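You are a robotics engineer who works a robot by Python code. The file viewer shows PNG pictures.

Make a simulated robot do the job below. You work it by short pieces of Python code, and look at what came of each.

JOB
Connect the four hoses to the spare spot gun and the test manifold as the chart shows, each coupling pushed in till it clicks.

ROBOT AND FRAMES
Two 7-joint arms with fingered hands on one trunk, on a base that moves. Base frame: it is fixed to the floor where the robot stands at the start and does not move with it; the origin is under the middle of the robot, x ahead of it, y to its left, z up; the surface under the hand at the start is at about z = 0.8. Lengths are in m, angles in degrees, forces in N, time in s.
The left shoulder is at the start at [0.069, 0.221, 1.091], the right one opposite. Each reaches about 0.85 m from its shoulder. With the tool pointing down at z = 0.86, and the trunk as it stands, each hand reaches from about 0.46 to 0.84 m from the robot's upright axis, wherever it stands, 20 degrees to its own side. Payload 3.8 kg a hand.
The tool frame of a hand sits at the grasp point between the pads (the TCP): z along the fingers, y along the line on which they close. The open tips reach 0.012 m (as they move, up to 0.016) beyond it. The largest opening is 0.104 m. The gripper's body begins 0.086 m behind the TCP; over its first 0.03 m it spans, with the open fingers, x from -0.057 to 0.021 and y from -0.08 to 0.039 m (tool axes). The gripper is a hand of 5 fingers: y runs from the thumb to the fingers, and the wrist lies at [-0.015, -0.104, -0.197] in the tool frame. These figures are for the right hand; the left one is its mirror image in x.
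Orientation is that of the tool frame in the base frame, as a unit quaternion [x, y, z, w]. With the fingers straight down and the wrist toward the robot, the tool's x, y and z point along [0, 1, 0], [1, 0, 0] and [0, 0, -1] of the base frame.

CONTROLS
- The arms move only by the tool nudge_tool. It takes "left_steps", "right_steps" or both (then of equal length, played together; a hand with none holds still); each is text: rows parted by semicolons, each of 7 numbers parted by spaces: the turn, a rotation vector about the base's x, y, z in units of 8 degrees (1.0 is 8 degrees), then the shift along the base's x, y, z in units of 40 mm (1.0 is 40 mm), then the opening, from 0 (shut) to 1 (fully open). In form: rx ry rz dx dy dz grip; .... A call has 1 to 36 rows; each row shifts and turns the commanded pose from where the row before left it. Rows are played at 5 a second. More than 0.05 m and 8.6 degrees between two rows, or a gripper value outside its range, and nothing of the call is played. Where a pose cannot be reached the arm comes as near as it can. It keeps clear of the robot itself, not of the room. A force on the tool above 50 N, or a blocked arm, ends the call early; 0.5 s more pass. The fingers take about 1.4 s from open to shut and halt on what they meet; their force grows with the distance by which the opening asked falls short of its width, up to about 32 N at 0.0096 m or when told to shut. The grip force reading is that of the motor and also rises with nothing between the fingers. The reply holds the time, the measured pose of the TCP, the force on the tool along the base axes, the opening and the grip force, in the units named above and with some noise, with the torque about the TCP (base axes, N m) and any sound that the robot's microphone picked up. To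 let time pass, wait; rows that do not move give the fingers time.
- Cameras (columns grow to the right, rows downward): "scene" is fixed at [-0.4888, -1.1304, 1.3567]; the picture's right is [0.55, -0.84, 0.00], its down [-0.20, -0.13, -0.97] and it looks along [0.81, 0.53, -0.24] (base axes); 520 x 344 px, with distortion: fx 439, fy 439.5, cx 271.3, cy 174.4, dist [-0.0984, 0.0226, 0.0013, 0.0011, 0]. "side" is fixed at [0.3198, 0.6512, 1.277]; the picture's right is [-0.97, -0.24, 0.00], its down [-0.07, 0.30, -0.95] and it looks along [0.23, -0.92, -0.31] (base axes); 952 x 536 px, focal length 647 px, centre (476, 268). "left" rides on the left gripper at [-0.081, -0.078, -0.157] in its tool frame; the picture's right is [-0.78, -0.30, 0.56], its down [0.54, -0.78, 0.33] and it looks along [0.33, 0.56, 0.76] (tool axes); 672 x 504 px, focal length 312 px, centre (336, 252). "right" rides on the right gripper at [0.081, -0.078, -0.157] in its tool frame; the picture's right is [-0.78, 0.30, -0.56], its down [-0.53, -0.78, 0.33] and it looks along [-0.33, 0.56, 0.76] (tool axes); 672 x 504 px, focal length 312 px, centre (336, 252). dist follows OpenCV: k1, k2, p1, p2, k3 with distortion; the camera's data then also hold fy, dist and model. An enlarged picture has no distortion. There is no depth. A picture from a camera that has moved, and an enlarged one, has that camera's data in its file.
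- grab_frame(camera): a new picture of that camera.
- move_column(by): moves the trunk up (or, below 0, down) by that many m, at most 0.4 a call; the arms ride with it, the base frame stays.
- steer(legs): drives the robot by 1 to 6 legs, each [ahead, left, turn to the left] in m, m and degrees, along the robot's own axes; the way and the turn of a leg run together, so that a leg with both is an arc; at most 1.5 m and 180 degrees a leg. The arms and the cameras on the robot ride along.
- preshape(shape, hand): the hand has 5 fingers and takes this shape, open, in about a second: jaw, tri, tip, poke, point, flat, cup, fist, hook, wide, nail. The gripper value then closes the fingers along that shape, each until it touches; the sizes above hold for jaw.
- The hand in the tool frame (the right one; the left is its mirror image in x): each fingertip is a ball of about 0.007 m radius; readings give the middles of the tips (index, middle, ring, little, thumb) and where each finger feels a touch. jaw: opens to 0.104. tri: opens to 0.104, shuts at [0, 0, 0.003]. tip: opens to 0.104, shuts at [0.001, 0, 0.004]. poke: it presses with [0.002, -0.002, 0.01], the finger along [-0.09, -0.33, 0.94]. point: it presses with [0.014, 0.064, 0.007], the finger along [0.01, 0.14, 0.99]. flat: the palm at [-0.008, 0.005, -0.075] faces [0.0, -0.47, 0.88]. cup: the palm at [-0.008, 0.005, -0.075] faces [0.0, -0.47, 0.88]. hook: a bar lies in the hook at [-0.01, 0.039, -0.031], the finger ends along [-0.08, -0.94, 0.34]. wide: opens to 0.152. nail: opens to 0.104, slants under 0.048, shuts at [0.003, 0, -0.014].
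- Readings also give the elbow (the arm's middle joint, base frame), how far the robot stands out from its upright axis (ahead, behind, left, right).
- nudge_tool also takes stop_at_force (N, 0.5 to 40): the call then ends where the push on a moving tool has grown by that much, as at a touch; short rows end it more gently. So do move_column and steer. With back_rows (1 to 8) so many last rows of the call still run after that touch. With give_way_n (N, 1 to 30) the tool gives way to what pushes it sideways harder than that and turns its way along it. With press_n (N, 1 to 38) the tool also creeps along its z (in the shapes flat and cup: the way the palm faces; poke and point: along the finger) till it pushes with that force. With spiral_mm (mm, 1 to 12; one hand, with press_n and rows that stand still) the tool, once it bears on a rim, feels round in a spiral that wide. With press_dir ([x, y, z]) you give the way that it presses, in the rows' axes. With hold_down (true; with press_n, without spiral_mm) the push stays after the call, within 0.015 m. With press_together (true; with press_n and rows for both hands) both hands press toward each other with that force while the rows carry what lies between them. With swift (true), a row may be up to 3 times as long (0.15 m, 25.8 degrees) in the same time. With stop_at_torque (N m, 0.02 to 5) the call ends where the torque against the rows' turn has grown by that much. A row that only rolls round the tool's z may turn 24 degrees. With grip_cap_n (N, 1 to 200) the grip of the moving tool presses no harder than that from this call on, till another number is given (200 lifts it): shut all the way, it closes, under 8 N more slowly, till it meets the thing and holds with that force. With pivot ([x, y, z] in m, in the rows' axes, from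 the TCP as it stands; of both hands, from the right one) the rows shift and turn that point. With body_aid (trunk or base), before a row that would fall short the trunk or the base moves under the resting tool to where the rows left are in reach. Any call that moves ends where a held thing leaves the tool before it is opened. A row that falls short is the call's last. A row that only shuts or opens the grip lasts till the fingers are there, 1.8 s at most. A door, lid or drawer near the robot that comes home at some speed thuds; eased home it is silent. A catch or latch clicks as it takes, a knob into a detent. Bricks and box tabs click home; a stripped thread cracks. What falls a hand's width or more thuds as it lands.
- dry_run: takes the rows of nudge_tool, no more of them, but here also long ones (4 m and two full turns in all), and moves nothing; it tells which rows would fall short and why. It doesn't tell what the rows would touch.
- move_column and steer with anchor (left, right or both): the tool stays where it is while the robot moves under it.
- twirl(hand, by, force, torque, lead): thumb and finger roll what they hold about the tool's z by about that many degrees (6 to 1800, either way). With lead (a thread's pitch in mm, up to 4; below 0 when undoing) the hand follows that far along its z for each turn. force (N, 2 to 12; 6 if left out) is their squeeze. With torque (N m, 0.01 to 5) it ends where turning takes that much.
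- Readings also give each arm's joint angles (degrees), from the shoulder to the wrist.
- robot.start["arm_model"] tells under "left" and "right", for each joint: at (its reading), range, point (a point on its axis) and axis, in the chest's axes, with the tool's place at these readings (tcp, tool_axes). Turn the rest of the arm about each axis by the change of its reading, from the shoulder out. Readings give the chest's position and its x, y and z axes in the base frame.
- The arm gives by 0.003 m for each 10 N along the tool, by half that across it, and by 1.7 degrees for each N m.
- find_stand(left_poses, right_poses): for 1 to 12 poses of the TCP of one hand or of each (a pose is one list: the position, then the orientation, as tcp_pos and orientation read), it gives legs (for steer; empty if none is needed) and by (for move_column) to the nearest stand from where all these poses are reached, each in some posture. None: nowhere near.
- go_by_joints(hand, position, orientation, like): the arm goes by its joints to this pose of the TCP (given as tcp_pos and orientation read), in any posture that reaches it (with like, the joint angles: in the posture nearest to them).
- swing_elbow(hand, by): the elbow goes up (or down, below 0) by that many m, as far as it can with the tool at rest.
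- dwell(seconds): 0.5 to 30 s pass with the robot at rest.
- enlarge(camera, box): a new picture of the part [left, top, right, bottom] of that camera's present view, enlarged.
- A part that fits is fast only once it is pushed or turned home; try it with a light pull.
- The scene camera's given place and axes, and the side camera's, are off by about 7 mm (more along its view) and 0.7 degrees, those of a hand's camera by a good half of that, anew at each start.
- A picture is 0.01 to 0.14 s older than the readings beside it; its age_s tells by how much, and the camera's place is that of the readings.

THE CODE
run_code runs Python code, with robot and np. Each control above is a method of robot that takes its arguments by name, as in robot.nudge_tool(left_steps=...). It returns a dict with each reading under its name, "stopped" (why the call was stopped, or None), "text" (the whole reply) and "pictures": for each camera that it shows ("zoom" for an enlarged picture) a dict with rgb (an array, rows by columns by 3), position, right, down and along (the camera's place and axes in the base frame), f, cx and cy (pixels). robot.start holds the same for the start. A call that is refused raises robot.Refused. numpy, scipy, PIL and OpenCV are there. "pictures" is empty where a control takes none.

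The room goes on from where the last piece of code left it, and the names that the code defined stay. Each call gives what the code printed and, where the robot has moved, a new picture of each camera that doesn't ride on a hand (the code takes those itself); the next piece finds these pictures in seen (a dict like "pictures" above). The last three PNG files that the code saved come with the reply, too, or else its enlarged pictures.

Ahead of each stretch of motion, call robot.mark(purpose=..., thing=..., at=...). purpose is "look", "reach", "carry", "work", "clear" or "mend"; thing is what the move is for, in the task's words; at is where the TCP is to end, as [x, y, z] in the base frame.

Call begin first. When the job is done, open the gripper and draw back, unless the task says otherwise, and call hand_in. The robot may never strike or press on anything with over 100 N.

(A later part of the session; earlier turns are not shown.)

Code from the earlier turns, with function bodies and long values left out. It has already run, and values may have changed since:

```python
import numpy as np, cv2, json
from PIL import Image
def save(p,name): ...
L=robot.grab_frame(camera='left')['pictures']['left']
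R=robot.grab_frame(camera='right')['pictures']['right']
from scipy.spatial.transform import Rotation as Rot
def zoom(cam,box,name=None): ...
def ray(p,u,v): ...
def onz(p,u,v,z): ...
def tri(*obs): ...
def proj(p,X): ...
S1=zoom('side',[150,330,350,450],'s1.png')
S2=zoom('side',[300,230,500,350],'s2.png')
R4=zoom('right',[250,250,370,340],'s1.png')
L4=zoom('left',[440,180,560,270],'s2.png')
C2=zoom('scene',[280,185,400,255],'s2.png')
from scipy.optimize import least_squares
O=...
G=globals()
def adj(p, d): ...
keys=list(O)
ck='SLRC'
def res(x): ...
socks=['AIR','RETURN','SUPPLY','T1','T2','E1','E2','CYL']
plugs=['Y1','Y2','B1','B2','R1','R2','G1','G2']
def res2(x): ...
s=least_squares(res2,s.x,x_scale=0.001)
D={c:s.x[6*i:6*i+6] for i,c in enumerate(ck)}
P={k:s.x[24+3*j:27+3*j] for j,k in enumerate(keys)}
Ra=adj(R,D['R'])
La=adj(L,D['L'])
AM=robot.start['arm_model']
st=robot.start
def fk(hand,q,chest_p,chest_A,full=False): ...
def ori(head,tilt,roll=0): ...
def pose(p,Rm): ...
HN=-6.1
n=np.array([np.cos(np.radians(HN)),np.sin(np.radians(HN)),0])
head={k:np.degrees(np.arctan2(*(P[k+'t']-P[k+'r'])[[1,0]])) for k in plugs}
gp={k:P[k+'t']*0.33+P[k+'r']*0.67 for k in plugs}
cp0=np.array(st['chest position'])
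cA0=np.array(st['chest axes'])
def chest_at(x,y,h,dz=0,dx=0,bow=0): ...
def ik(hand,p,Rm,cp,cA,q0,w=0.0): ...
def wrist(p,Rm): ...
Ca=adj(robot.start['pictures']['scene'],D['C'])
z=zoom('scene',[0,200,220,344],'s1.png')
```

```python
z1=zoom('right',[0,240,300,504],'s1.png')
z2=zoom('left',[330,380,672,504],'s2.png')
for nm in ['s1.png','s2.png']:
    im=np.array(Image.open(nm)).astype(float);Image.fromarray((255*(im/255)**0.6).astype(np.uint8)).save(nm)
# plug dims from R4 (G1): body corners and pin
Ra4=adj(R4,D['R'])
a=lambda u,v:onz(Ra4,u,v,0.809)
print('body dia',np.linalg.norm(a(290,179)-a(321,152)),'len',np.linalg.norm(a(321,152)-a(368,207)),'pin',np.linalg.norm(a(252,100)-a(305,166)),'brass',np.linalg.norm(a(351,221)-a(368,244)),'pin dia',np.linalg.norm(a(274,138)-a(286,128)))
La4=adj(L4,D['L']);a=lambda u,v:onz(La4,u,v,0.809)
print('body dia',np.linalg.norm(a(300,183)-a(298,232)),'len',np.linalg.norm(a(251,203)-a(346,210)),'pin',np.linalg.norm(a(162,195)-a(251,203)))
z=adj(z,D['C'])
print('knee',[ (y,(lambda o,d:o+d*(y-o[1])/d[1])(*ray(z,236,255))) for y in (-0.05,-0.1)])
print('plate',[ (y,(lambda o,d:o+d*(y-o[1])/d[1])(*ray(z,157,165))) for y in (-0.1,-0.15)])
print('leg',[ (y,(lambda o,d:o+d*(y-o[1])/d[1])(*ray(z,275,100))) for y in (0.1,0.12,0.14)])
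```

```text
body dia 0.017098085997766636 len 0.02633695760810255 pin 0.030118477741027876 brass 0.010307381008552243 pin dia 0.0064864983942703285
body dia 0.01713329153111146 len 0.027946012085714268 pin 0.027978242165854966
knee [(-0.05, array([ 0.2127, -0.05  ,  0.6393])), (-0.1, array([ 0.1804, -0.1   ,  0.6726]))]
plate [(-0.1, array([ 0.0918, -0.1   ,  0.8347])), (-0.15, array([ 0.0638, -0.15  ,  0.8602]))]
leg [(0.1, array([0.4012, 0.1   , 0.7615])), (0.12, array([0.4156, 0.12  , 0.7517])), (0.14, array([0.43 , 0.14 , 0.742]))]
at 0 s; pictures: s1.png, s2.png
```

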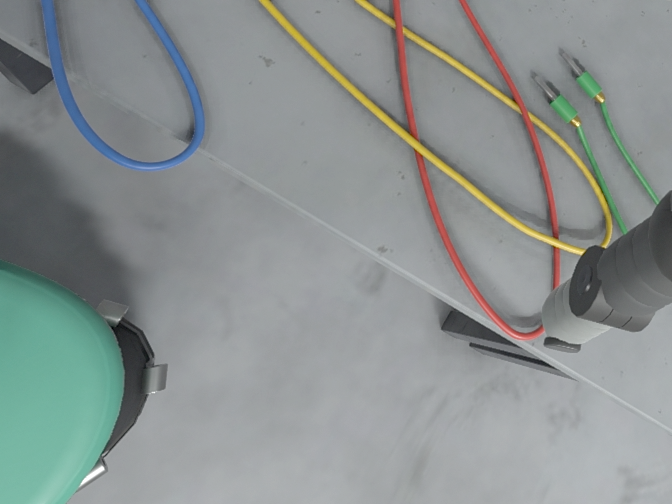

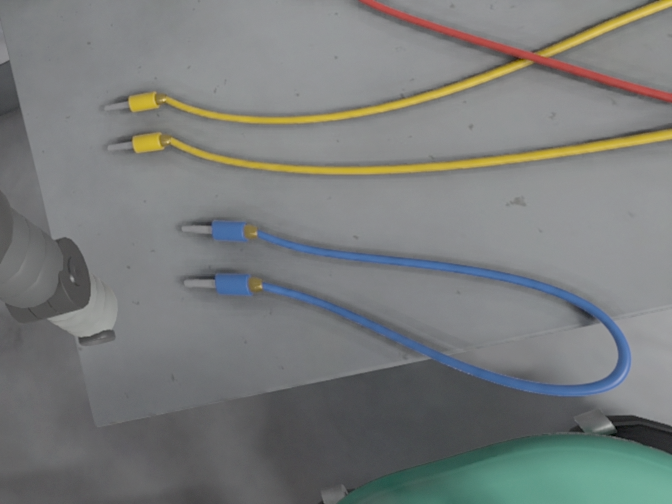

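```python
z1a=adj(z1,D['R']);z2a=adj(z2,D['L'])
print(tri((z1a,113,310),(z2a,595,420)))
for zz in (0.08,0.2):
    print(zz,[onz(z1a,u,v,zz)[:2] for u,v in [(0,262),(70,285),(113,305),(165,378),(122,370),(100,470),(60,504)]])
    print(zz,[onz(z2a,u,v,zz)[:2] for u,v in [(335,487),(400,468),(480,445),(560,433),(595,412),(660,425)]])
print('left leg foot',[onz(z1a,u,v,0)[:2] for u,v in [(35,93),(52,75),(0,70)]])
print('right leg foot',[onz(z1a,u,v,0)[:2] for u,v in [(441,330),(452,308),(470,345)]])
```

```text
(array([ 0.2218, -0.1798,  0.1723]), [0.0005, 0.0005])
0.08 [array([ 0.2244, -0.0183]), array([ 0.2265, -0.1068]), array([ 0.2213, -0.1694]), array([ 0.1591, -0.2882]), array([ 0.1526, -0.2324]), array([ 0.0423, -0.2847]), array([-0.0003, -0.2666])]
0.08 [array([0.2144, 0.1893]), array([0.215 , 0.0844]), array([ 0.2153, -0.0347]), array([ 0.2043, -0.1361]), array([ 0.2156, -0.1895]), array([ 0.1852, -0.2456])]
0.2 [array([ 0.2312, -0.0408]), array([ 0.2331, -0.1208]), array([ 0.2283, -0.1774]), array([ 0.1721, -0.2849]), array([ 0.1663, -0.2344]), array([ 0.0665, -0.2817]), array([ 0.028 , -0.2654])]
0.2 [array([0.2329, 0.1588]), array([0.2334, 0.0636]), array([ 0.2337, -0.0444]), array([ 0.2237, -0.1362]), array([ 0.2339, -0.1847]), array([ 0.2063, -0.2355])]
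left leg foot [array([0.4453, 0.1242]), array([0.4801, 0.1256]), array([0.455 , 0.1823])]
right leg foot [array([ 0.3551, -0.6755]), array([ 0.398 , -0.6772]), array([ 0.3502, -0.7449])]
at 0 s; pictures: none, as the robot has not moved
```

```python
def Rq(q): return Rot.from_quat(q).as_matrix()
def rowstr(rows): return '; '.join(' '.join('%.4f'%v for v in r) for r in rows)
def torows(p0,R0,wps):
    rows=[]
    for p,Rm,g in wps:
        rows.append(list(np.degrees(Rot.from_matrix(Rm@R0.T).as_rotvec())/8)+list((np.array(p)-p0)/0.04)+[g]);p0=np.array(p);R0=Rm
    return rows
def rel(stand,p,Rm):
    Rz=Rot.from_euler('z',-stand[2],degrees=True).as_matrix()
    return Rz@(np.array(p)-[stand[0],stand[1],0]),Rz@Rm
pR0=np.array(st['right_tcp_pos']);RR0=Rq(st['right_orientation'])
TILT=20
def test(stand,items,roll=15):
    wps=[];names=[]
    for k in items:
        if k in plugs: p,Rm=gp[k]*[1,1,0]+[0,0,0.815],ori(head[k],TILT,-5)
        else: p,Rm=P[k]-n*0.015,ori(HN,TILT,roll)
        up=p+[0,0,0.07] if k in plugs else p-n*0.07+[0,0,0.02]
        for a in (up,p): wps.append((*rel(stand,a,Rm),0.3));names.append(k)
    r=robot.dry_run(right_steps=rowstr(torows(pR0,RR0,wps)))
    print(stand,list(enumerate(names,1))[1::2],'\n  ',r['text'])
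test((0.11,-0.15,0),['G1','T2','G2','E1','R1','E2'])
test((0.11,-0.15,0),['Y2','CYL','B1','T1','B2','SUPPLY'])
test((0.12,-0.1,20),['G1','T2','G2','E1','R1','E2'])
test((0.12,-0.1,20),['Y2','CYL','Y1','AIR','R2','RETURN'])
test((0.12,-0.1,20),['B1','T1','B2','SUPPLY'])
def onplane(p,u,v,off=0):
    o,d=ray(p,u,v);return o+d*((P['T1']+n*off-o)@n)/(d@n)
print('manifold top',onplane(adj(S1,D['S']),62,65),'trafo top',onplane(adj(S2,D['S']),105,183))
C2a=adj(C2,D['C'])
print('cyl flange',onplane(C2a,320,12),onplane(C2a,432,35),'arm',onplane(Ca,314,180,0.02))
```

```text
(0.11, -0.15, 0) [(2, 'G1'), (4, 'T2'), (6, 'G2'), (8, 'E1'), (10, 'R1'), (12, 'E2')] 
   right hand would fall short: row 5, 6 (row 5: joint 4 at its end (1 is at the shoulder); short by 0.021 m and 6.0 degrees; another posture of the arm reaches the last pose; with body_aid the robot looks for a place from which the rows are in reach)
right fingertips at the last pose, as now bent (base frame): [[0.651, -0.471, 0.835], [0.636, -0.469, 0.828], [0.619, -0.466, 0.826], [0.598, -0.465, 0.839], [0.658, -0.358, 0.864]]
(0.11, -0.15, 0) [(2, 'Y2'), (4, 'CYL'), (6, 'B1'), (8, 'T1'), (10, 'B2'), (12, 'SUPPLY')] 
   right hand would fall short: row 1, 2, 3, 5, 6, 7, 8, 9, 10, 11, 12 (row 1: joint 2 at its end (1 is at the shoulder); short by 0.2 m and 9.0 degrees; no clear posture reaches the last pose from here; it does with the base 0.071 m ahead and 0.071 to the left; it does with the tool turned by [17.0, -24.0, 2.0] degrees about the base axes; with body_aid the robot looks for a place from which the rows are in reach)
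right fingertips at the last pose, as now bent (base frame): [[0.704, 0.014, 0.835], [0.688, 0.016, 0.828], [0.671, 0.019, 0.826], [0.65, 0.02, 0.839], [0.71, 0.127, 0.864]]
(0.12, -0.1, 20) [(2, 'G1'), (4, 'T2'), (6, 'G2'), (8, 'E1'), (10, 'R1'), (12, 'E2')] 
   right hand would fall short: row 5, 6 (row 5: joint 4 at its end (1 is at the shoulder); short by 0.082 m and 23.0 degrees; another posture of the arm reaches the last pose; with body_aid the robot looks for a place from which the rows are in reach)
right fingertips at the last pose, as now bent (base frame): [[0.425, -0.709, 0.835], [0.411, -0.701, 0.828], [0.396, -0.693, 0.826], [0.377, -0.685, 0.839], [0.47, -0.605, 0.864]]
(0.12, -0.1, 20) [(2, 'Y2'), (4, 'CYL'), (6, 'Y1'), (8, 'AIR'), (10, 'R2'), (12, 'RETURN')] 
   right hand would fall short: row 1, 2, 6, 7, 8, 9, 11, 12 (row 1: joint 1, 2 at its end (1 is at the shoulder); short by 0.007 m and 1.0 degrees; another posture of the arm reaches the last pose; with body_aid the robot looks for a place from which the rows are in reach)
right fingertips at the last pose, as now bent (base frame): [[0.668, -0.213, 0.835], [0.655, -0.205, 0.828], [0.639, -0.197, 0.826], [0.62, -0.189, 0.839], [0.713, -0.109, 0.864]]
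(0.12, -0.1, 20) [(2, 'B1'), (4, 'T1'), (6, 'B2'), (8, 'SUPPLY')] 
   right hand would fall short: row 1, 2, 3, 5, 6, 7, 8 (row 1: joint 4 at its end (1 is at the shoulder); short by 0.258 m and 32.0 degrees; another posture of the arm reaches the last pose; with body_aid the robot looks for a place from which the rows are in reach)
right fingertips at the last pose, as now bent (base frame): [[0.64, -0.271, 0.835], [0.626, -0.263, 0.828], [0.611, -0.255, 0.826], [0.592, -0.247, 0.839], [0.685, -0.167, 0.864]]
manifold top [0.8455 0.0913 0.9691] trafo top [ 0.8118 -0.224   0.9597]
cyl flange [ 0.7682 -0.6322  1.0071] [ 0.7589 -0.7193  1.0058] arm [ 0.8055 -0.4718  0.9842]
at 0 s; pictures: scene, side
```

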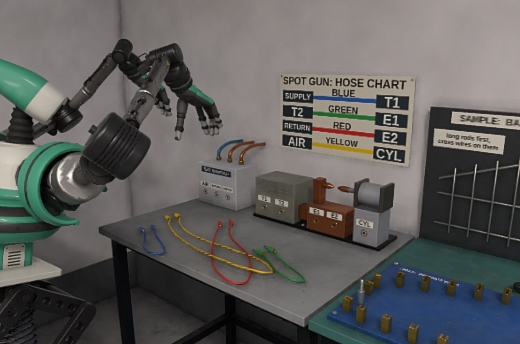

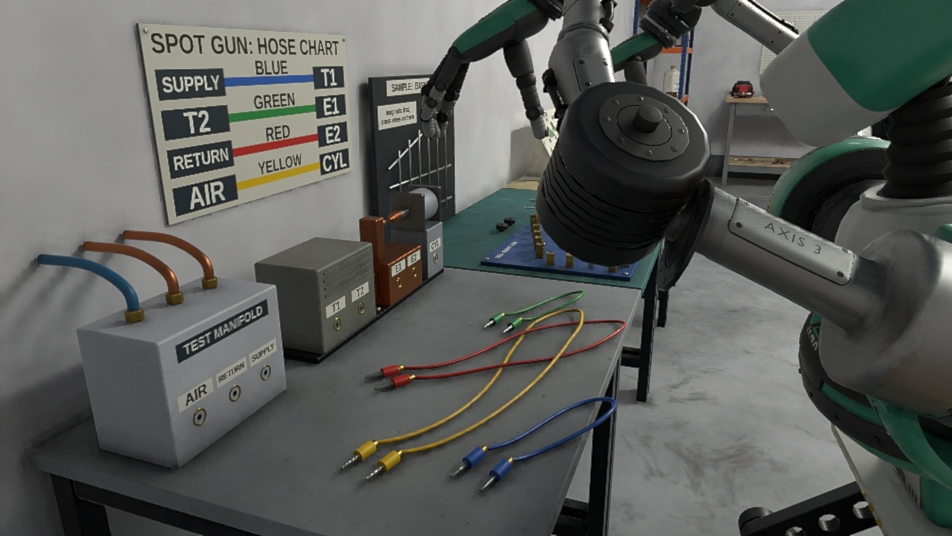

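```python
def fkb(hand,Q):
    m=AM[hand];N=len(Q);Rm=np.tile(np.eye(3),(N,1,1));t=np.zeros((N,3));pts=[];axs=[]
    for i in range(7):
        p=np.array(m['point'][i]);a=np.array(m['axis'][i]);a=a/np.linalg.norm(a)
        pts.append(Rm@p+t);axs.append(Rm@a)
        K=np.array([[0,-a[2],a[1]],[a[2],0,-a[0]],[-a[1],a[0],0]]);th=np.radians(Q[:,i]-m['at'][i])[:,None,None]
        Ri=np.eye(3)+np.sin(th)*K+(1-np.cos(th))*(K@K)
        t=np.einsum('nij,nj->ni',Rm,p-Ri@p)+t;Rm=Rm@Ri
    return Rm@np.array(m['tcp'])+t,Rm@np.array(m['tool_axes']).T,np.stack(pts,1),np.stack(axs,1)
def ikb(hand,Pc,Rc,Q,it=40):
    rg=np.array(AM[hand]['range']);Q=Q.copy()
    for _ in range(it):
        p,Rm,pts,axs=fkb(hand,Q)
        E=Rc@Rm.transpose(0,2,1)
        er=Rot.from_matrix(E).as_rotvec()*0.2
        e=np.concatenate([Pc-p,er],1)
        J=np.concatenate([np.cross(axs,p[:,None]-pts),axs*0.2],2).transpose(0,2,1)
        dq=np.einsum('nji,nj->ni',J,np.linalg.solve(J@J.transpose(0,2,1)+1e-4*np.eye(6),e[...,None])[...,0])
        dq=np.degrees(dq);dq*=np.minimum(1,25/np.maximum(np.abs(dq).max(1),1e-9))[:,None]
        Q=np.clip(Q+dq,rg[:,0],rg[:,1])
    return Q,np.linalg.norm(e,axis=1),pts
rng=np.random.default_rng(0)
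def sols(hand,stand,p,Rm,N=60,ch={}):
    cp,cA=chest_at(*stand,**ch);rg=np.array(AM[hand]['range'])
    Q=rng.uniform(rg[:,0],rg[:,1],(N,7))
    Q,e,pts=ikb(hand,np.tile(cA@(p-cp),(N,1)),np.tile(cA@Rm,(N,1,1)),Q)
    ok=e<1e-3;Q=Q[ok];pts=pts[ok]
    mg=np.minimum(Q-rg[:,0],rg[:,1]-Q).min(1) if len(Q) else np.array([])
    return Q,mg,pts@cA+cp
def tp(k,roll=15,tilt=20):
    if k in plugs: return gp[k]*[1,1,0]+[0,0,0.815],ori(head[k],tilt,-5)
    return P[k]-n*0.015,ori(HN,tilt,roll)
np.set_printoptions(precision=3,suppress=True,linewidth=160)
for stand,ks in [((0.11,-0.15,0),['G2','T2','CYL','R1','Y2']),((0,0,0),['B1','Y1','G2','R1']),((0.12,-0.05,25),['AIR','SUPPLY','Y1','R2'])]:
  for k in ks:
    Q,mg,pts=sols('right',stand,*tp(k),N=200)
    print(stand,k,len(Q))
    sel=np.where(Q[:,5]<0)[0];sel=sel[np.argsort(pts[sel,3,2])]
    for i in sel[::max(1,len(sel)//5)]: print('    ',Q[i].round(),round(mg[i]),pts[i,3])
```

```text
(0.11, -0.15, 0) G2 104
     [  2.  -9.  26. 142.  16. -88.   5.] 2 [ 0.156 -0.336  0.801]
     [ 10. -23.  31. 142.  10. -91.  -9.] 0 [ 0.194 -0.272  0.816]
     [-10.  20.  21. 142.  28. -77.  32.] 2 [ 0.102 -0.482  0.83 ]
     [ 139.  113. -147.  142.   32.  -53.   76.] 0 [ 0.113 -0.646  1.011]
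     [  91.  102. -105.  142.   27.  -45.   95.] 2 [ 0.145 -0.663  1.09 ]
     [ -9. 137. -21. 142.  -8. -35. 168.] 2 [ 0.277 -0.578  1.275]
(0.11, -0.15, 0) T2 77
     [  60.   -5.   -9.   72.  -24. -108.  105.] 7 [ 0.414 -0.344  0.917]
     [  59.  -17.    6.   72.  -43. -102.   96.] 6 [ 0.405 -0.291  0.923]
     [ 61. -23.  15.  72. -52. -98.  92.] 0 [ 0.402 -0.264  0.933]
     [  73.   20.  -48.   72.   23. -108.  131.] 7 [ 0.435 -0.449  0.971]
     [  86.   27.  -71.   72.   45. -101.  142.] 14 [ 0.444 -0.479  1.025]
     [ 119.   22. -126.   72.   87.  -76.  153.] 19 [ 0.45  -0.46   1.157]
(0.11, -0.15, 0) CYL 120
     [ 59.  22.  14.  67. -13. -94.  77.] 21 [ 0.394 -0.486  0.929]
     [ 59.  41. -13.  67.  18. -93.  94.] 22 [ 0.362 -0.559  0.958]
     [ 85.  -8.  71.  67. -71. -70.  51.] 15 [ 0.462 -0.36   1.017]
     [ 106.   -9.  104.   67. -101.  -52.   49.] 14 [ 0.471 -0.356  1.106]
     [ 114.   -6.  117.   67. -116.  -44.   53.] 17 [ 0.468 -0.369  1.14 ]
     [ 129.    8.  145.   67. -164.  -33.   75.] 0 [ 0.445 -0.427  1.202]
(0.11, -0.15, 0) R1 84
     [ 29. -10. -26. 105. -34. -90.  67.] 13 [ 0.288 -0.311  0.826]
     [ 24. -21. -19. 105. -43. -83.  58.] 2 [ 0.263 -0.258  0.834]
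     [ 23. -23. -17. 105. -45. -82.  56.] 0 [ 0.259 -0.249  0.837]
     [ 47.  15. -48. 105.  -7. -99.  92.] 16 [ 0.36  -0.427  0.867]
     [  99.   28. -104.  105.   38.  -87.  135.] 28 [ 0.449 -0.484  1.071]
     [ 121.   18. -129.  105.   54.  -72.  150.] 18 [ 0.453 -0.439  1.169]
(0.11, -0.15, 0) Y2 79
     [ 28. -21. -49.  94. -34. -87.  69.] 2 [ 0.273 -0.246  0.843]
     [ 26. -23. -47.  94. -37. -86.  67.] 0 [ 0.262 -0.238  0.844]
     [ 37. -14. -55.  94. -24. -92.  78.] 9 [ 0.313 -0.276  0.849]
     [ 58.  -4. -71.  94.  -1. -97.  98.] 18 [ 0.392 -0.323  0.896]
     [  94.   -1. -101.   94.   36.  -87.  129.] 22 [ 0.467 -0.337  1.047]
(0, 0, 0) B1 85
     [ 17.  -6. -32. 120. -27. -88.  55.] 17 [ 0.12  -0.175  0.806]
     [  8. -23. -26. 120. -38. -79.  40.] 0 [ 0.075 -0.096  0.826]
     [  8. -23. -26. 120. -38. -79.  40.] 0 [ 0.075 -0.096  0.826]
     [ 46.  24. -57. 120.   1. -97.  91.] 18 [ 0.237 -0.317  0.871]
     [ 73.  33. -82. 120.  19. -93. 113.] 22 [ 0.299 -0.356  0.968]
     [ 127.   17. -132.  120.   46.  -67.  153.] 15 [ 0.336 -0.286  1.194]
(0, 0, 0) Y1 77
     [ 39. -12. -21.  90. -17. -76.  48.] 11 [ 0.22  -0.148  0.851]
     [ 35. -23. -12.  90. -26. -72.  38.] 0 [ 0.201 -0.102  0.858]
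     [ 35. -23. -12.  90. -26. -72.  38.] 0 [ 0.201 -0.102  0.858]
     [ 67.  20. -64.  90.  18. -76.  87.] 39 [ 0.309 -0.295  0.94 ]
     [ 93.  24. -97.  90.  36. -65. 108.] 47 [ 0.344 -0.313  1.047]
     [ 122.   10. -134.   90.   54.  -46.  132.] 13 [ 0.348 -0.253  1.174]
(0, 0, 0) G2 156
     [ 26.  12.  36. 106.  27. -86.  -2.] 29 [ 0.163 -0.299  0.824]
     [ 10.  39.  23. 106.  46. -69.  20.] 38 [ 0.09  -0.412  0.869]
     [-23.  81.  23. 106.  65. -36.  48.] 38 [ 0.071 -0.511  1.046]
     [ 74.  93. -80. 106.  67. -28.  55.] 38 [ 0.082 -0.515  1.089]
     [-12. 121. -17. 106.   6.  -5. 142.] 26 [ 0.153 -0.475  1.212]
(0, 0, 0) R1 94
     [ 43.  -2.  -4.  87. -19. -76.  52.] 21 [ 0.243 -0.207  0.856]
     [ 46.  14. -21.  87.  -5. -80.  68.] 35 [ 0.253 -0.283  0.871]
     [ 45. -23.  16.  87. -36. -68.  35.] 0 [ 0.24  -0.115  0.878]
     [ 58.  31. -45.  87.  13. -78.  86.] 37 [ 0.272 -0.355  0.927]
     [-66. 144.  55.  87.  49. -56. 124.] 0 [ 0.318 -0.373  1.127]
(0.12, -0.05, 25) AIR 77
     [  70.   -7.   -9.   53.  -26. -112.  131.] 3 [ 0.496 -0.077  0.963]
     [  70.  -17.   10.   53.  -48. -107.  123.] 6 [ 0.473 -0.043  0.967]
     [  73.    3.  -29.   53.   -1. -114.  141.] 1 [ 0.521 -0.111  0.974]
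     [  72.  -23.   23.   53.  -62. -102.  120.] 0 [ 0.459 -0.022  0.979]
     [  81.   12.  -52.   53.   25. -112.  152.] 3 [ 0.544 -0.14   1.004]
     [  97.   18.  -89.   53.   62. -102.  163.] 9 [ 0.561 -0.157  1.069]
(0.12, -0.05, 25) SUPPLY 62
     [  54.   -4.    5.   82.  -39. -115.  109.] 0 [ 0.466 -0.116  0.894]
     [  59.  -22.   27.   82.  -64. -102.   98.] 1 [ 0.435 -0.041  0.924]
     [  60.  -23.   28.   82.  -65. -101.   97.] 0 [ 0.433 -0.037  0.927]
     [  73.   39.  -54.   82.   38. -115.  155.] 0 [ 0.546 -0.278  0.991]
     [ 100.   45.  -94.   82.   66. -100.  167.] 5 [ 0.56  -0.293  1.082]
     [ 127.   35. -136.   82.   92.  -80.  171.] 1 [ 0.553 -0.259  1.179]
(0.12, -0.05, 25) Y1 89
     [ 11.   1. -17. 131. -27. -91.  58.] 13 [ 0.295 -0.209  0.798]
     [  6. -21. -10. 131. -38. -81.  41.] 2 [ 0.229 -0.125  0.818]
     [  5. -23. -10. 131. -39. -79.  39.] 0 [ 0.223 -0.115  0.823]
     [ 44.  48. -52. 131.   9. -99. 107.] 13 [ 0.477 -0.349  0.919]
     [ 80.  56. -88. 131.  24. -93. 128.] 13 [ 0.529 -0.353  1.021]
     [-45. 145.  35. 131.  43. -71. 160.] 2 [ 0.542 -0.267  1.206]
(0.12, -0.05, 25) R2 90
     [  2.  -3.   9. 140. -27. -90.  55.] 4 [ 0.253 -0.219  0.798]
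     [  7. -23.  15. 140. -35. -80.  39.] 0 [ 0.235 -0.123  0.818]
     [  7. -23.  15. 140. -35. -80.  39.] 0 [ 0.235 -0.123  0.818]
     [ 38.  84. -49. 140.  25. -92. 134.] 4 [ 0.435 -0.465  1.052]
     [ 113.   84. -125.  140.   28.  -89.  140.] 4 [ 0.448 -0.46   1.085]
     [-22. 131.   2. 140.  40. -69. 168.] 4 [ 0.487 -0.366  1.235]
at 0 s; pictures: none, as the robot has not moved
```

```python
import itertools,time
def margin_grid(stands,p,Rm,N=14,zmin=0.99,zmax=1.17):
    rg=np.array(AM['right']['range']);Pc=[];Rc=[];CP=[];CA=[]
    for s_ in stands:
        cp,cA=chest_at(*s_);Pc+=[cA@(p-cp)]*N;Rc+=[cA@Rm]*N;CP+=[cp]*N;CA+=[cA]*N
    M=len(Pc);u=np.tile(np.linspace(0,1,N),len(stands))[:,None]
    Q=np.array([60,35,-55,90,10,-80,100])*(1-u)+np.array([125,35,-135,90,70,-70,140])*u
    Q,e,pts=ikb('right',np.array(Pc),np.array(Rc),Q,it=25)
    el=np.einsum('ni,nij->nj',pts[:,3],np.array(CA))+np.array(CP)
    mg=np.minimum(Q-rg[:,0],rg[:,1]-Q).min(1)
    # wrist clear of chest front
    wx=pts[:,5,0];wy=pts[:,5,1]
    bad=(e>1e-3)|(el[:,2]<zmin)|(el[:,2]>zmax)|((wx<0.27)&(np.abs(wy)<0.22))
    mg[bad]=-1
    return mg.reshape(len(stands),N).max(1)
stands=[(x,y,h) for x in (-0.05,0,0.05,0.09,0.13) for y in (-0.3,-0.2,-0.1,0,0.1,0.2) for h in (-20,-10,0,10,20,30) if np.hypot(0.435-x,0.124-y)>0.355]
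t0=time.time();MG={}
for k in plugs: MG[k]=margin_grid(stands,*tp(k))
for k in socks: MG[k]=np.maximum(margin_grid(stands,*tp(k,15)),margin_grid(stands,*tp(k,30)))
print(time.time()-t0,len(stands))
allk=plugs+socks
T=np.array([MG[k] for k in allk]).T
print('              ',' '.join('%4s'%k[:4] for k in allk))
for i in np.argsort(-np.minimum(T,14).sum(1))[:25]: print('%-18s'%str(stands[i]),' '.join('%4d'%v for v in T[i]))
for grp in (['G1','G2','T2','E1'],['G1','G2','T2','E1','R1','E2','CYL'],['Y1','AIR'],['Y1','AIR','R2','RETURN'],['B1','SUPPLY'],['B1','B2','T1'],['Y2','CYL']):
    m=np.min([MG[k] for k in grp],0);print(grp,[(stands[i],round(m[i])) for i in np.argsort(-m)[:5]])
```

```text
16.53938627243042 150
                 Y1   Y2   B1   B2   R1   R2   G1   G2  AIR RETU SUPP   T1   T2   E1   E2  CYL
(0, -0.1, 30)        35   30   12    9   31   27   16    9   -1   14   25   31   37   44   46   25
(0.05, -0.1, 20)     35   31   14   -1   29   25   15    9   -1   26   23   25   32   42   45   47
(0.09, -0.1, 20)     29   25   -1   -1   20   17    9    3   20   19   14   21   28   41   47   49
(0.05, -0.1, 30)     26   22    6   -1   21   17    6   -1   23   19   17   25   32   47   47   49
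(0.09, 0, 10)        24   19   -1   -1   24   19   26   20   23   22   21   32   40   45   45   -1
(0.05, 0, 20)        23   17   -1   -1   25   19   20   13   25   23   23   35   41   46   47   -1
(-0.05, -0.2, 30)    42   39   25   23   37   33   20   13   -1   -1   -1   34   35   42   44   32
(0.09, 0, 20)        15   11   -1   -1   17   11   13    3   18   16   18   31   40   45   47   25
(0.05, -0.1, 10)     39   35   20   -1   36   32   19   11   -1   -1   12   29   34   44   44   39
(0, 0, 30)           24   18   -1   -1   30   23   14    7   27   28   28   40   43   45   19   -1
(0, -0.2, 10)        24   23   25   23   36   34   20   12   -1   -1   -1    8   36   42   44   37
(0, -0.2, 20)        39   36   22   20   33   31   14    7   -1   -1   -1   28   30   41   42   43
(0.05, 0, 10)        32   26    7   -1   33   27   33   25   -1   25   30   37   43   43   34   -1
(0.09, -0.1, 10)     35   32   -1   -1   29   25   12    5   -1   14   20   23   29   43   44   45
(0, -0.3, 20)        17   16   21   18   33   30   11    4   -1   -1   -1   27   26   31   37   42
(0, -0.2, 30)        37   35   19   16   31   29   11    4   -1   -1   -1   24   28   40   42   46
(0.05, -0.2, 10)     27   25   20   18   33   29   10    3   -1   -1   -1   24   27   37   43   45
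(0, -0.1, 10)        43   40   27   24   40   36   28   20   -1   -1   -1   34   41   39   30   -1
(0, -0.1, 20)        40   37   20   17   37   34   24   17   -1   -1   -1   33   38   44   44   -1
(-0.05, -0.1, 30)    44   38   19   15   42   37   24   18   -1   -1   -1   39   42   40   25   -1
(0.09, 0, 0)         33   27   -1   -1   33   27   30   23   -1   14   28   35   41   45   41   -1
(0.05, -0.2, 30)     34   29   12   10   27   23    2   -1   -1   -1   19   18   23   36   45   45
(0.09, -0.2, 30)     29   24    7    5   21   18   -1   -1   -1   14   10   13   18   33   41   38
(0.05, 0.1, 20)      16    9   -1   -1   28   21   21   13   24   26   30   42   45   30   -1   -1
(-0.05, -0.3, 30)    32   32   27   25   34   32   16    8   -1   -1   -1   -1   30   37   41   44
['G1', 'G2', 'T2', 'E1'] [((0.05, 0, 0), 29), ((0.09, 0, -10), 28), ((0.05, 0, 10), 26), ((0.09, 0, 0), 23), ((0, 0, 20), 22)]
['G1', 'G2', 'T2', 'E1', 'R1', 'E2', 'CYL'] [((0.13, -0.1, -20), 15), ((0.09, -0.1, -10), 14), ((-0.05, -0.2, 30), 13), ((0, -0.2, 10), 13), ((0.05, -0.1, 10), 12)]
['Y1', 'AIR'] [((0, 0.2, 20), 26), ((0, 0, 30), 25), ((0.05, 0.1, 10), 24), ((0.09, 0, 10), 24), ((0.05, 0, 20), 23)]
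['Y1', 'AIR', 'R2', 'RETURN'] [((0, 0.2, 20), 26), ((0.05, 0.1, 10), 24), ((0, 0, 30), 24), ((0.05, 0.2, 10), 23), ((0, 0.2, 30), 21)]
['B1', 'SUPPLY'] [((0.05, -0.1, 20), 15), ((0.05, -0.2, 30), 13), ((0.05, -0.1, 10), 13), ((0, -0.1, 30), 13), ((0.09, -0.2, 20), 11)]
['B1', 'B2', 'T1'] [((0, -0.1, 10), 24), ((-0.05, -0.2, 30), 23), ((0, -0.2, 20), 21), ((0, -0.3, 30), 20), ((0.05, -0.2, 10), 19)]
['Y2', 'CYL'] [((0, -0.2, 20), 37), ((0.05, -0.1, 10), 36), ((0, -0.2, 30), 35), ((0.05, -0.2, 20), 33), ((0, -0.3, 30), 33)]
at 0 s; pictures: none, as the robot has not moved
```

```python
stands=[(x,y,h) for x in (0.02,0.04,0.06,0.08) for y in (-0.12,-0.1,-0.08,-0.06,-0.04) for h in (12,16,20,24,28) if np.hypot(0.435-x,0.124-y)>0.355]
MG={}
for k in plugs: MG[k]=margin_grid(stands,*tp(k))
for k in socks: MG[k]=np.maximum(margin_grid(stands,*tp(k,15)),margin_grid(stands,*tp(k,30)))
T=np.array([MG[k] for k in allk]).T
print('                  ',' '.join('%4s'%k[:4] for k in allk))
for i in np.argsort(-np.minimum(T,14).sum(1))[:16]: print('%-18s'%str(stands[i]),' '.join('%4d'%v for v in T[i]))
```

```text
Y1   Y2   B1   B2   R1   R2   G1   G2  AIR RETU SUPP   T1   T2   E1   E2  CYL
(0.02, -0.12, 28)    36   32   15   12   30   26   16    9   -1   19   25   27   33   42   45   46
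(0.04, -0.08, 20)    34   30   12   10   30   25   20   13   -1   26   25   29   35   43   46   37
(0.02, -0.08, 24)    34   29   11    9   31   26   20   14   -1   22   27   31   37   44   46   26
(0.04, -0.12, 24)    35   32   16   12   29   25   14    7   -1   23   23   25   30   42   44   47
(0.04, -0.1, 24)     33   29   12   10   27   23   16   10   -1   24   21   27   33   43   45   47
(0.02, -0.1, 28)     33   29   11    9   29   24   15    8   -1   25   23   28   35   43   45   39
(0.04, -0.12, 28)    33   29   12   11   25   22   12    5   -1   22   19   24   30   45   50   51
(0.04, -0.08, 12)    40   35   18   15   37   32   22   15   -1   -1   25   31   37   43   44   25
(0.08, -0.04, 16)    25   21   -1   -1   22   18   20   14   24   21   19   28   36   44   46   39
(0.02, -0.1, 20)     39   34   18   15   35   31   20   13   -1   -1   28   30   35   43   46   33
(0.06, -0.08, 24)    27   23    7   -1   22   18   13    5   22   21   17   26   33   43   47   49
(0.06, -0.06, 12)    35   31   13   -1   31   26   21   14   -1   16   25   29   36   43   46   31
(0.04, -0.08, 16)    38   33   15   13   33   29   21   14   -1   -1   26   29   35   43   46   32
(0.02, -0.08, 20)    38   33   15   12   34   29   23   16   -1   -1   27   31   38   44   44   19
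(0.02, -0.1, 24)     37   32   15   12   32   27   20   13   -1   -1   25   29   35   43   45   37
(0.06, -0.04, 20)    25   21   -1   -1   24   19   18   11   25   22   21   30   37   44   47   30
at 0 s; pictures: none, as the robot has not moved
```

```python
def test(stand,items,roll=20):
    wps=[];names=[]
    for k in items:
        p,Rm=tp(k,roll if k not in ('RETURN','AIR') else 30)
        up=p+[0,0,0.06] if k in plugs else p-n*0.07+[0,0,0.02]
        for a in (up,p): wps.append((*rel(stand,a,Rm),0.3));names.append(k)
    r=robot.dry_run(right_steps=rowstr(torows(pR0,RR0,wps)))
    print(stand,list(enumerate(names,1))[1::2],'\n  ',r['text'].split('\n')[0])
SD=(0.04,-0.08,20)
test(SD,['G1','E1','G2','T2','R1','E2'])
test(SD,['G1','E2','Y2','CYL','R2','RETURN'])
test(SD,['G1','E2','R2','RETURN','B1','T1','B2','SUPPLY'])
pL0=np.array(st['left_tcp_pos']);RL0=Rq(st['left_orientation'])
for tgt,yaw in [((0.33,0.36,1.15),0),((0.33,0.36,1.1),20),((0.373,0.335,1.18),0)]:
    print(robot.dry_run(left_steps=rowstr(torows(pL0,RL0,[(np.array(tgt),Rot.from_euler('z',yaw,degrees=True).as_matrix()@RL0,1)])))['text'].split('\n')[0])
for k in ['G1']:
    p,Rm=tp(k);Q,mg,pts=sols('right',SD,p+[0,0,0.06],Rm,N=300)
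    sel=np.where(Q[:,5]<0)[0];sel=sel[np.argsort(pts[sel,3,2])]
    for i in sel[::max(1,len(sel)//14)]: print('    ',Q[i].round(),round(mg[i]),pts[i,3])
```

```text
(0.04, -0.08, 20) [(2, 'G1'), (4, 'E1'), (6, 'G2'), (8, 'T2'), (10, 'R1'), (12, 'E2')] 
   every row is in reach
(0.04, -0.08, 20) [(2, 'G1'), (4, 'E2'), (6, 'Y2'), (8, 'CYL'), (10, 'R2'), (12, 'RETURN')] 
   every row is in reach
(0.04, -0.08, 20) [(2, 'G1'), (4, 'E2'), (6, 'R2'), (8, 'RETURN'), (10, 'B1'), (12, 'T1'), (14, 'B2'), (16, 'SUPPLY')] 
   every row is in reach
every row is in reach
every row is in reach
every row is in reach
     [ 16.  13.  60. 127.  30. -99.   6.] 16 [ 0.242 -0.339  0.814]
     [  43.   -0.   69.  127.    6. -107.  -20.] 8 [ 0.338 -0.236  0.845]
     [ 159.  146. -121.  127.   51.  -75.   33.] 1 [ 0.137 -0.475  0.891]
     [-31.  38.  62. 127.  55. -68.  38.] 17 [ 0.122 -0.5    0.925]
     [ 136.  137. -114.  127.   59.  -60.   45.] 10 [ 0.11  -0.524  0.973]
     [ 122.  133. -108.  127.   62.  -52.   50.] 14 [ 0.105 -0.54   1.022]
     [-66.  49.  75. 127.  63. -47.  53.] 0 [ 0.105 -0.545  1.048]
     [100.  -8.  98. 127. -38. -92. -71.] 15 [ 0.452 -0.155  1.078]
     [ 77. 129. -85. 127.  64. -28.  69.] 17 [ 0.127 -0.544  1.163]
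     [ 56. 132. -75. 127.  56. -17.  86.] 15 [ 0.154 -0.526  1.221]
     [ 41. 135. -68. 127.  33. -10. 116.] 12 [ 0.18  -0.504  1.261]
     [ 30. 139. -64. 127. -13.  -8. 167.] 5 [ 0.205 -0.482  1.287]
     [ 29. 139. -64. 127. -17.  -9. 172.] 0 [ 0.207 -0.479  1.289]
     [  26.  141.  -62.  127.  -31.  -10. -172.] 0 [ 0.216 -0.47   1.297]
     [  25.  141.  -62.  127.  -35.  -10. -168.] 4 [ 0.219 -0.468  1.299]
     [ 170.   21.  122.  127.  -64.  -37. -115.] 0 [ 0.33  -0.347  1.33 ]
at 0 s; pictures: scene, side
```

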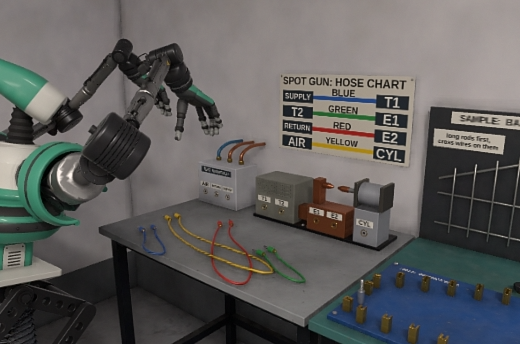

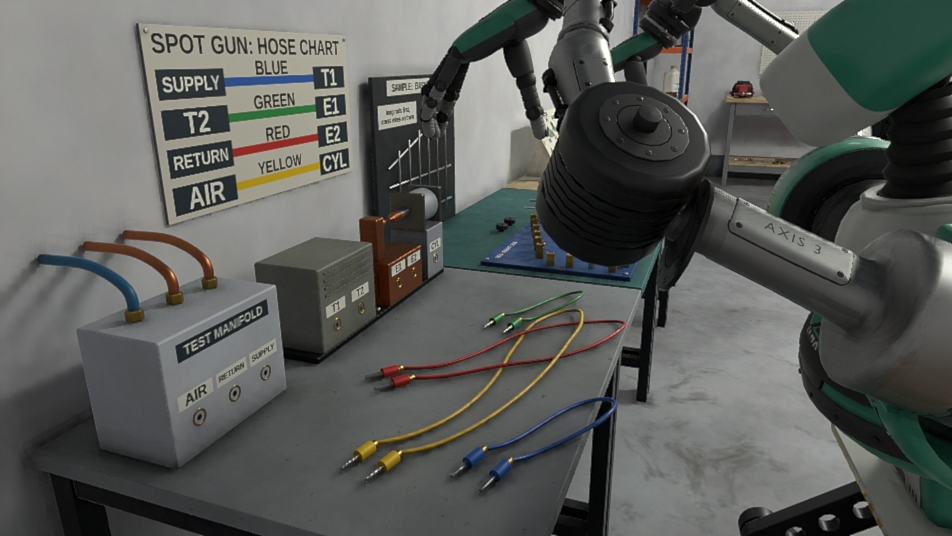

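```python
last=None
def show(r,full=False):
    global last;last=r
    if full: print(r['text']);return
    Rm=Rq(r['right_orientation'])
    print('t',r['time_s'],'stop',r['stopped'],'| pos',r['right_tcp_pos'],'F',r['right_contact_force'],'M',r['right_moment'],'open',r['right_opening'],'gf',r['right_grasp_force'])
    print('   q',r['right_joint angles'],'elbow',r['right_elbow'])
    known=('time_s','left_','right_tcp','right_ori','right_contact','right_moment','right_opening','right_grasp','right_shape','right_fingertips','right_joint','right_elbow','trunk','robot x','stands','chest')
    for l in r['text'].split('\n'):
        if l.strip() and not l.startswith(known): print('   >',l)
robot.mark(purpose='reach',thing='green hose coupling',at=[0.571,-0.456,0.816])
r=robot.steer(legs=[[0.027,-0.087,20]]);show(r,True)
r=robot.preshape(shape='tri',hand='right');show(r,True)
R=robot.grab_frame(camera='right')['pictures']['right'];save(R,'r0.png')
```

```text
time_s: 1.9
left_tcp_pos: [0.5243, 0.0346, 1.2041]
left_orientation: [0.572, 0.82, -0.001, -0.001]
left_contact_force: [-0.8, -1.3, 0.8]
left_moment: [0.02, 0.02, -0.01]
left_opening: 0.1037
left_grasp_force: 0.1
left_shape: jaw
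left_fingertips: [[-0.0068, 0.0579, 0.0042], [0.0109, 0.0588, 0.0042], [0.0288, 0.0603, -0.0005], [0.0428, 0.0572, -0.0201], [0.0004, -0.0592, 0.0013]]
left_joint angles: [121.4, 4.2, -57.6, 78.7, 64.5, -115.2, 63.7]
left_elbow: [0.2863, 0.2361, 1.2018]
right_tcp_pos: [0.5092, -0.2705, 1.18]
right_orientation: [0.573, 0.819, 0.0, -0.001]
right_contact_force: [0.0, 1.0, 0.0]
right_moment: [0.03, 0.02, 0.0]
right_opening: 0.1034
right_grasp_force: 0.1
right_shape: jaw
right_fingertips: [[0.0057, 0.0579, 0.0023], [-0.011, 0.0587, 0.0043], [-0.0282, 0.0586, 0.0006], [-0.043, 0.0572, -0.0195], [-0.0001, -0.0585, 0.0023]]
right_joint angles: [48.2, 116.2, 7.4, 117.7, 116.2, -83.5, 28.0]
right_elbow: [0.2184, -0.5319, 1.2114]
trunk travel left (down, up): [-0.175, 0.281]
robot x, y, heading: [0.0384, -0.0801, 19.9]
stands out: [0.57, 0.353, 0.355, 0.56]
chest position: [0.0703, -0.0718, 1.0993]
chest axes: [[0.9193, 0.3351, -0.2066], [-0.3423, 0.9396, 0.0009], [0.1944, 0.0699, 0.9784]]
time_s: 2.8
left_tcp_pos: [0.5247, 0.0343, 1.2044]
left_orientation: [0.572, 0.82, 0.0, 0.0]
left_contact_force: [-0.4, 0.8, 0.6]
left_moment: [0.03, -0.01, 0.02]
left_opening: 0.1037
left_grasp_force: 0.0
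left_shape: jaw
left_fingertips: [[-0.0068, 0.0579, 0.0042], [0.0109, 0.0588, 0.0042], [0.0288, 0.0603, -0.0005], [0.0428, 0.0572, -0.0201], [0.0004, -0.0592, 0.0013]]
left_joint angles: [121.4, 4.2, -57.5, 78.7, 64.5, -115.2, 63.7]
left_elbow: [0.2863, 0.2361, 1.2018]
right_tcp_pos: [0.507, -0.2701, 1.1811]
right_orientation: [0.573, 0.819, -0.001, 0.0]
right_contact_force: [-1.0, 0.4, 0.5]
right_moment: [0.0, 0.03, -0.01]
right_opening: 0.1022
right_grasp_force: 0.0
right_shape: tri
right_fingertips: [[0.0082, 0.0582, 0.0035], [-0.0097, 0.0594, 0.0037], [-0.0252, -0.0072, -0.0505], [-0.0361, -0.009, -0.0556], [-0.0001, -0.0585, 0.0023]]
right_joint angles: [48.2, 116.2, 7.4, 117.7, 116.2, -83.5, 28.1]
right_elbow: [0.2184, -0.5319, 1.2114]
trunk travel left (down, up): [-0.175, 0.281]
robot x, y, heading: [0.0382, -0.0799, 19.9]
stands out: [0.57, 0.352, 0.355, 0.559]
chest position: [0.0692, -0.0706, 1.0995]
chest axes: [[0.9195, 0.3347, -0.2061], [-0.342, 0.9397, 0.0001], [0.1937, 0.0704, 0.9785]]
at 3 s; pictures: scene, side, r0.png
```

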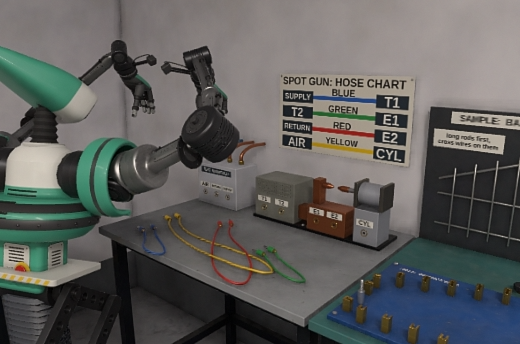

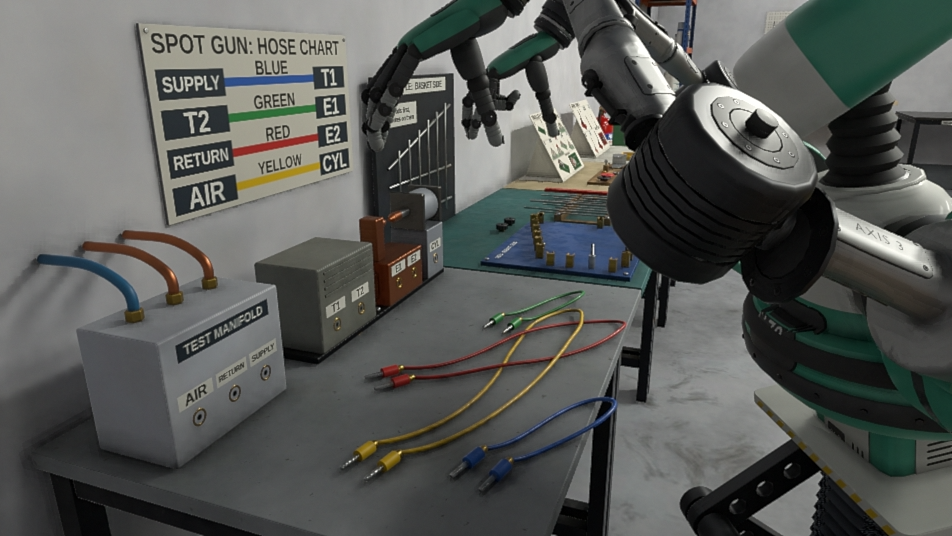

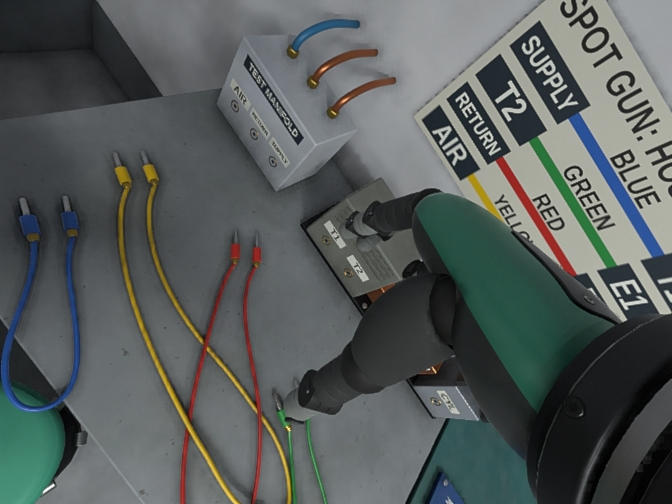

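```python
def zoomat(cam,X,half=45,name=None,base=None):
    b=base or robot.grab_frame(camera=cam)['pictures'][cam]
    c={'right':'R','left':'L','side':'S','scene':'C'}[cam]
    u,v=proj(adj(b,D[c]),X);H,W=b['rgb'].shape[:2];hh=half*H/W
    u=np.clip(u,half,W-half);v=np.clip(v,hh,H-hh)
    return zoom(cam,[round(u-half),round(v-hh),round(u+half),round(v+hh)],name)
def findhole(z,X,c,rad=25):
    u,v=proj(adj(z,D[c]),X);g=cv2.GaussianBlur(z['rgb'].astype(np.float32).max(2),(0,0),1.0)
    H,W=g.shape;yy,xx=np.mgrid[:H,:W];m=np.hypot(xx-u,yy-v)<rad
    gs=cv2.GaussianBlur(g,(0,0),2.0);i=np.argmin(np.where(m,gs,1e9));y0,x0=divmod(i,W)
    near=np.hypot(xx-x0,yy-y0)<rad*0.6
    th=(gs[y0,x0]+np.percentile(g[near],70))/2
    nl,lab=cv2.connectedComponents((g<th).astype(np.uint8));b=lab==lab[y0,x0]
    return np.array([xx[b].mean()+.5,yy[b].mean()+.5]),np.array([u,v]),int(b.sum())
R5=zoomat('right',P['RETURN'],56,'s1.png');R6=zoomat('right',(P['T1']+P['T2'])/2,56,'s2.png');R7=zoomat('right',P['CYL'],56,'s3.png')
for nm,ks in [('R5',['AIR','RETURN','SUPPLY']),('R6',['T1','T2']),('R7',['CYL'])]:
    for k in ks: print(nm,k,findhole(G[nm],P[k],'R',20))
for k in ['AIR','T1']:
    for a,u,v in O[k]: print(k,a,u,v,findhole(G[a],P[k],a[0],20))
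```

```text
R5 AIR (array([222.65 ,  91.188]), array([220.263,  84.268]), 253)
R5 RETURN (array([336.438, 258.879]), array([334.102, 252.241]), 243)
R5 SUPPLY (array([448.924, 424.508]), array([446.664, 418.498]), 238)
R6 T1 (array([271.782, 159.361]), array([270.066, 153.945]), 202)
R6 T2 (array([403.577, 353.505]), array([401.842, 348.723]), 194)
R7 CYL (array([339.5, 255. ]), array([338.699, 252.716]), 196)
AIR S1 250.5 389.5 (array([250.758, 389.269]), array([250.225, 389.299]), 329)
AIR L1 185 416.5 (array([185.211, 417.079]), array([184.982, 416.713]), 152)
AIR R1 142.5 96 (array([142.648,  97.162]), array([142.467,  96.335]), 305)
AIR C1 155.5 135.5 (array([155.365, 135.689]), array([155.341, 135.586]), 37)
T1 S2 196 421 (array([196.02 , 421.587]), array([196.061, 421.196]), 127)
T1 L2 108 366 (array([108.085, 366.608]), array([108.073, 366.084]), 65)
T1 R2 447 176.5 (array([447., 177.]), array([447.116, 176.358]), 106)
T1 C1 409 202.5 (array([409.041, 202.77 ]), array([409.111, 202.44 ]), 37)
at 3 s; pictures: s1.png, s2.png, s3.png
```

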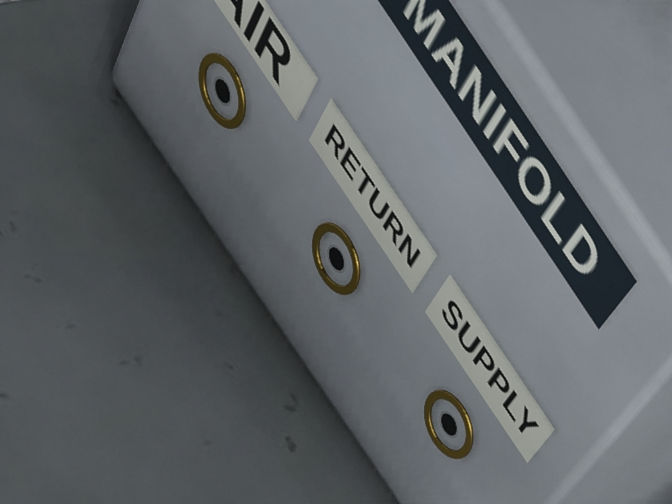

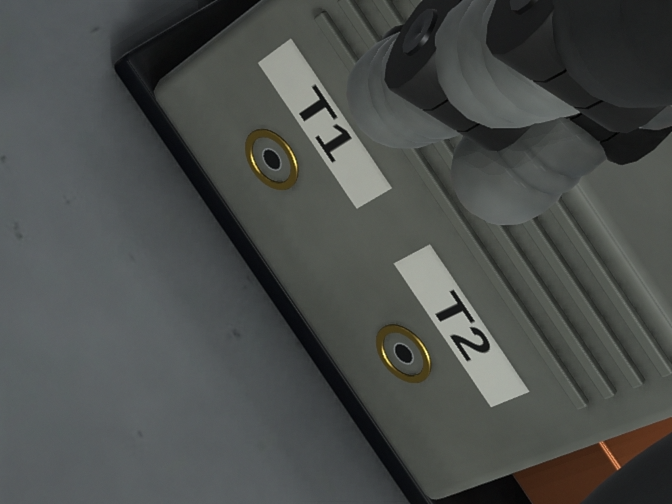

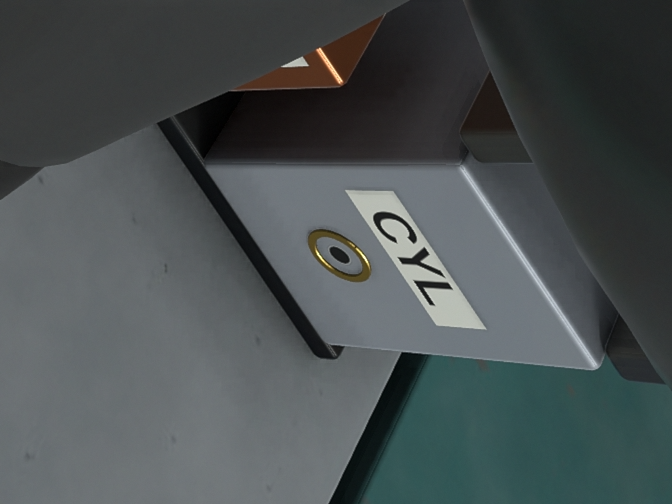

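```python
for nm,ks in [('R5',['AIR','RETURN','SUPPLY']),('R6',['T1','T2']),('R7',['CYL'])]:
    for k in ks: O[k].append((nm,*findhole(G[nm],P[k],'R',20)[0]))
from scipy.spatial.transform import Slerp
from scipy.interpolate import PchipInterpolator
def cur(h='right'): return np.array(last[h+'_tcp_pos']),Rq(last[h+'_orientation'])
def path(p0,R0,g0,wps,step=0.034,ang=6.5,N=None):
    ps=[np.array(p0)]+[np.array(w[0],float) for w in wps];Rs=[R0]+[w[1] for w in wps];gs=[g0]+[w[2] for w in wps]
    d=[max(np.linalg.norm(ps[i+1]-ps[i])/step,np.degrees(Rot.from_matrix(Rs[i+1]@Rs[i].T).magnitude())/ang,0.2) for i in range(len(wps))]
    s=np.r_[0,np.cumsum(d)];sl=Slerp(s,Rot.from_matrix(np.array(Rs)));pi=PchipInterpolator(s,np.array(ps))
    NN=N or int(np.ceil(s[-1]))+1
    while True:
        w=np.ones(NN)
        if NN>=4: w[0]=0.55;w[-1]=0.4;w[-2]=0.8
        u=np.minimum(np.cumsum(w)/w.sum()*s[-1],s[-1])
        rows=torows(ps[0],R0,[(pi(t),sl(t).as_matrix(),float(np.interp(t,s,gs))) for t in u])
        A=np.array(rows)
        if N or (np.linalg.norm(A[:,:3],axis=1).max()*8<8.4 and np.linalg.norm(A[:,3:6],axis=1).max()*.04<0.048): return rows
        NN+=1
def chk(rows,h='right'):
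    t=robot.dry_run(**{h+'_steps':rowstr(rows)})['text'].split('\n')[0];print(len(rows),'rows:',t);return 'every row' in t
GO=0.30
pg=gp['G1']*[1,1,0]+[0,0,0.816];Rg=ori(head['G1'],TILT,-5)
p0,R0=cur()
rr=path(p0,R0,1,[(pg+[0,0,0.20],Rg,0.5),(pg+[0,0,0.05],Rg,GO)])
Rz=Rot.from_euler('z',20,degrees=True).as_matrix()
pl,Rl=cur('left')
ll=path(pl,Rl,1,[(Rz@np.array([0.34,0.35,1.16])+[0.04,-0.08,0],Rl,1)],N=len(rr))
print(np.linalg.norm(np.array(ll)[:,3:6],axis=1).max()*.04)
if chk(rr) and chk(ll,'left'):
    r=robot.nudge_tool(right_steps=rowstr(rr),left_steps=rowstr(ll));show(r,True)
    R=robot.grab_frame(camera='right')['pictures']['right'];save(R,'r0.png')
    R8=zoomat('right',gp['G1'],70,'s1.png')
```

```text
0.037352593779435624
13 rows: every row is in reach
13 rows: every row is in reach
time_s: 5.9
left_tcp_pos: [0.2388, 0.3654, 1.1599]
left_orientation: [0.573, 0.82, 0.0, 0.001]
left_contact_force: [0.1, 0.5, 0.6]
left_moment: [0.01, -0.01, 0.02]
left_opening: 0.1039
left_grasp_force: 0.1
left_shape: jaw
left_fingertips: [[-0.0068, 0.0579, 0.0042], [0.0109, 0.0588, 0.0042], [0.0288, 0.0603, -0.0005], [0.0428, 0.0572, -0.0201], [0.0004, -0.0592, 0.0013]]
left_joint angles: [133.0, 92.6, -63.6, 124.1, 102.2, -106.8, 33.4]
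left_elbow: [-0.0648, 0.4275, 1.1099]
right_tcp_pos: [0.5718, -0.4551, 0.8655]
right_orientation: [0.822, 0.54, 0.171, -0.058]
right_contact_force: [-0.6, 0.4, 0.9]
right_moment: [0.02, 0.04, 0.0]
right_opening: 0.0303
right_grasp_force: 0.0
right_shape: tri
right_fingertips: [[0.0095, 0.0208, 0.0032], [-0.0085, 0.0225, 0.0043], [-0.025, -0.0066, -0.0549], [-0.0361, -0.008, -0.0621], [0.0, -0.0217, 0.0028]]
right_joint angles: [79.0, 128.5, -88.2, 126.8, 60.1, -27.9, 71.3]
right_elbow: [0.127, -0.5481, 1.1545]
left joints allow a turn about the tool's z of: [90.0, -20.0]
right joints allow a turn about the tool's z of: [130.0, -10.0]
trunk travel left (down, up): [-0.175, 0.281]
robot x, y, heading: [0.0382, -0.08, 19.9]
stands out: [0.414, 0.352, 0.58, 0.608]
chest position: [0.0677, -0.0707, 1.1003]
chest axes: [[0.9198, 0.3347, -0.2049], [-0.3419, 0.9397, 0.0], [0.1926, 0.0701, 0.9788]]
at 6 s; pictures: scene, side, r0.png, s1.png
```

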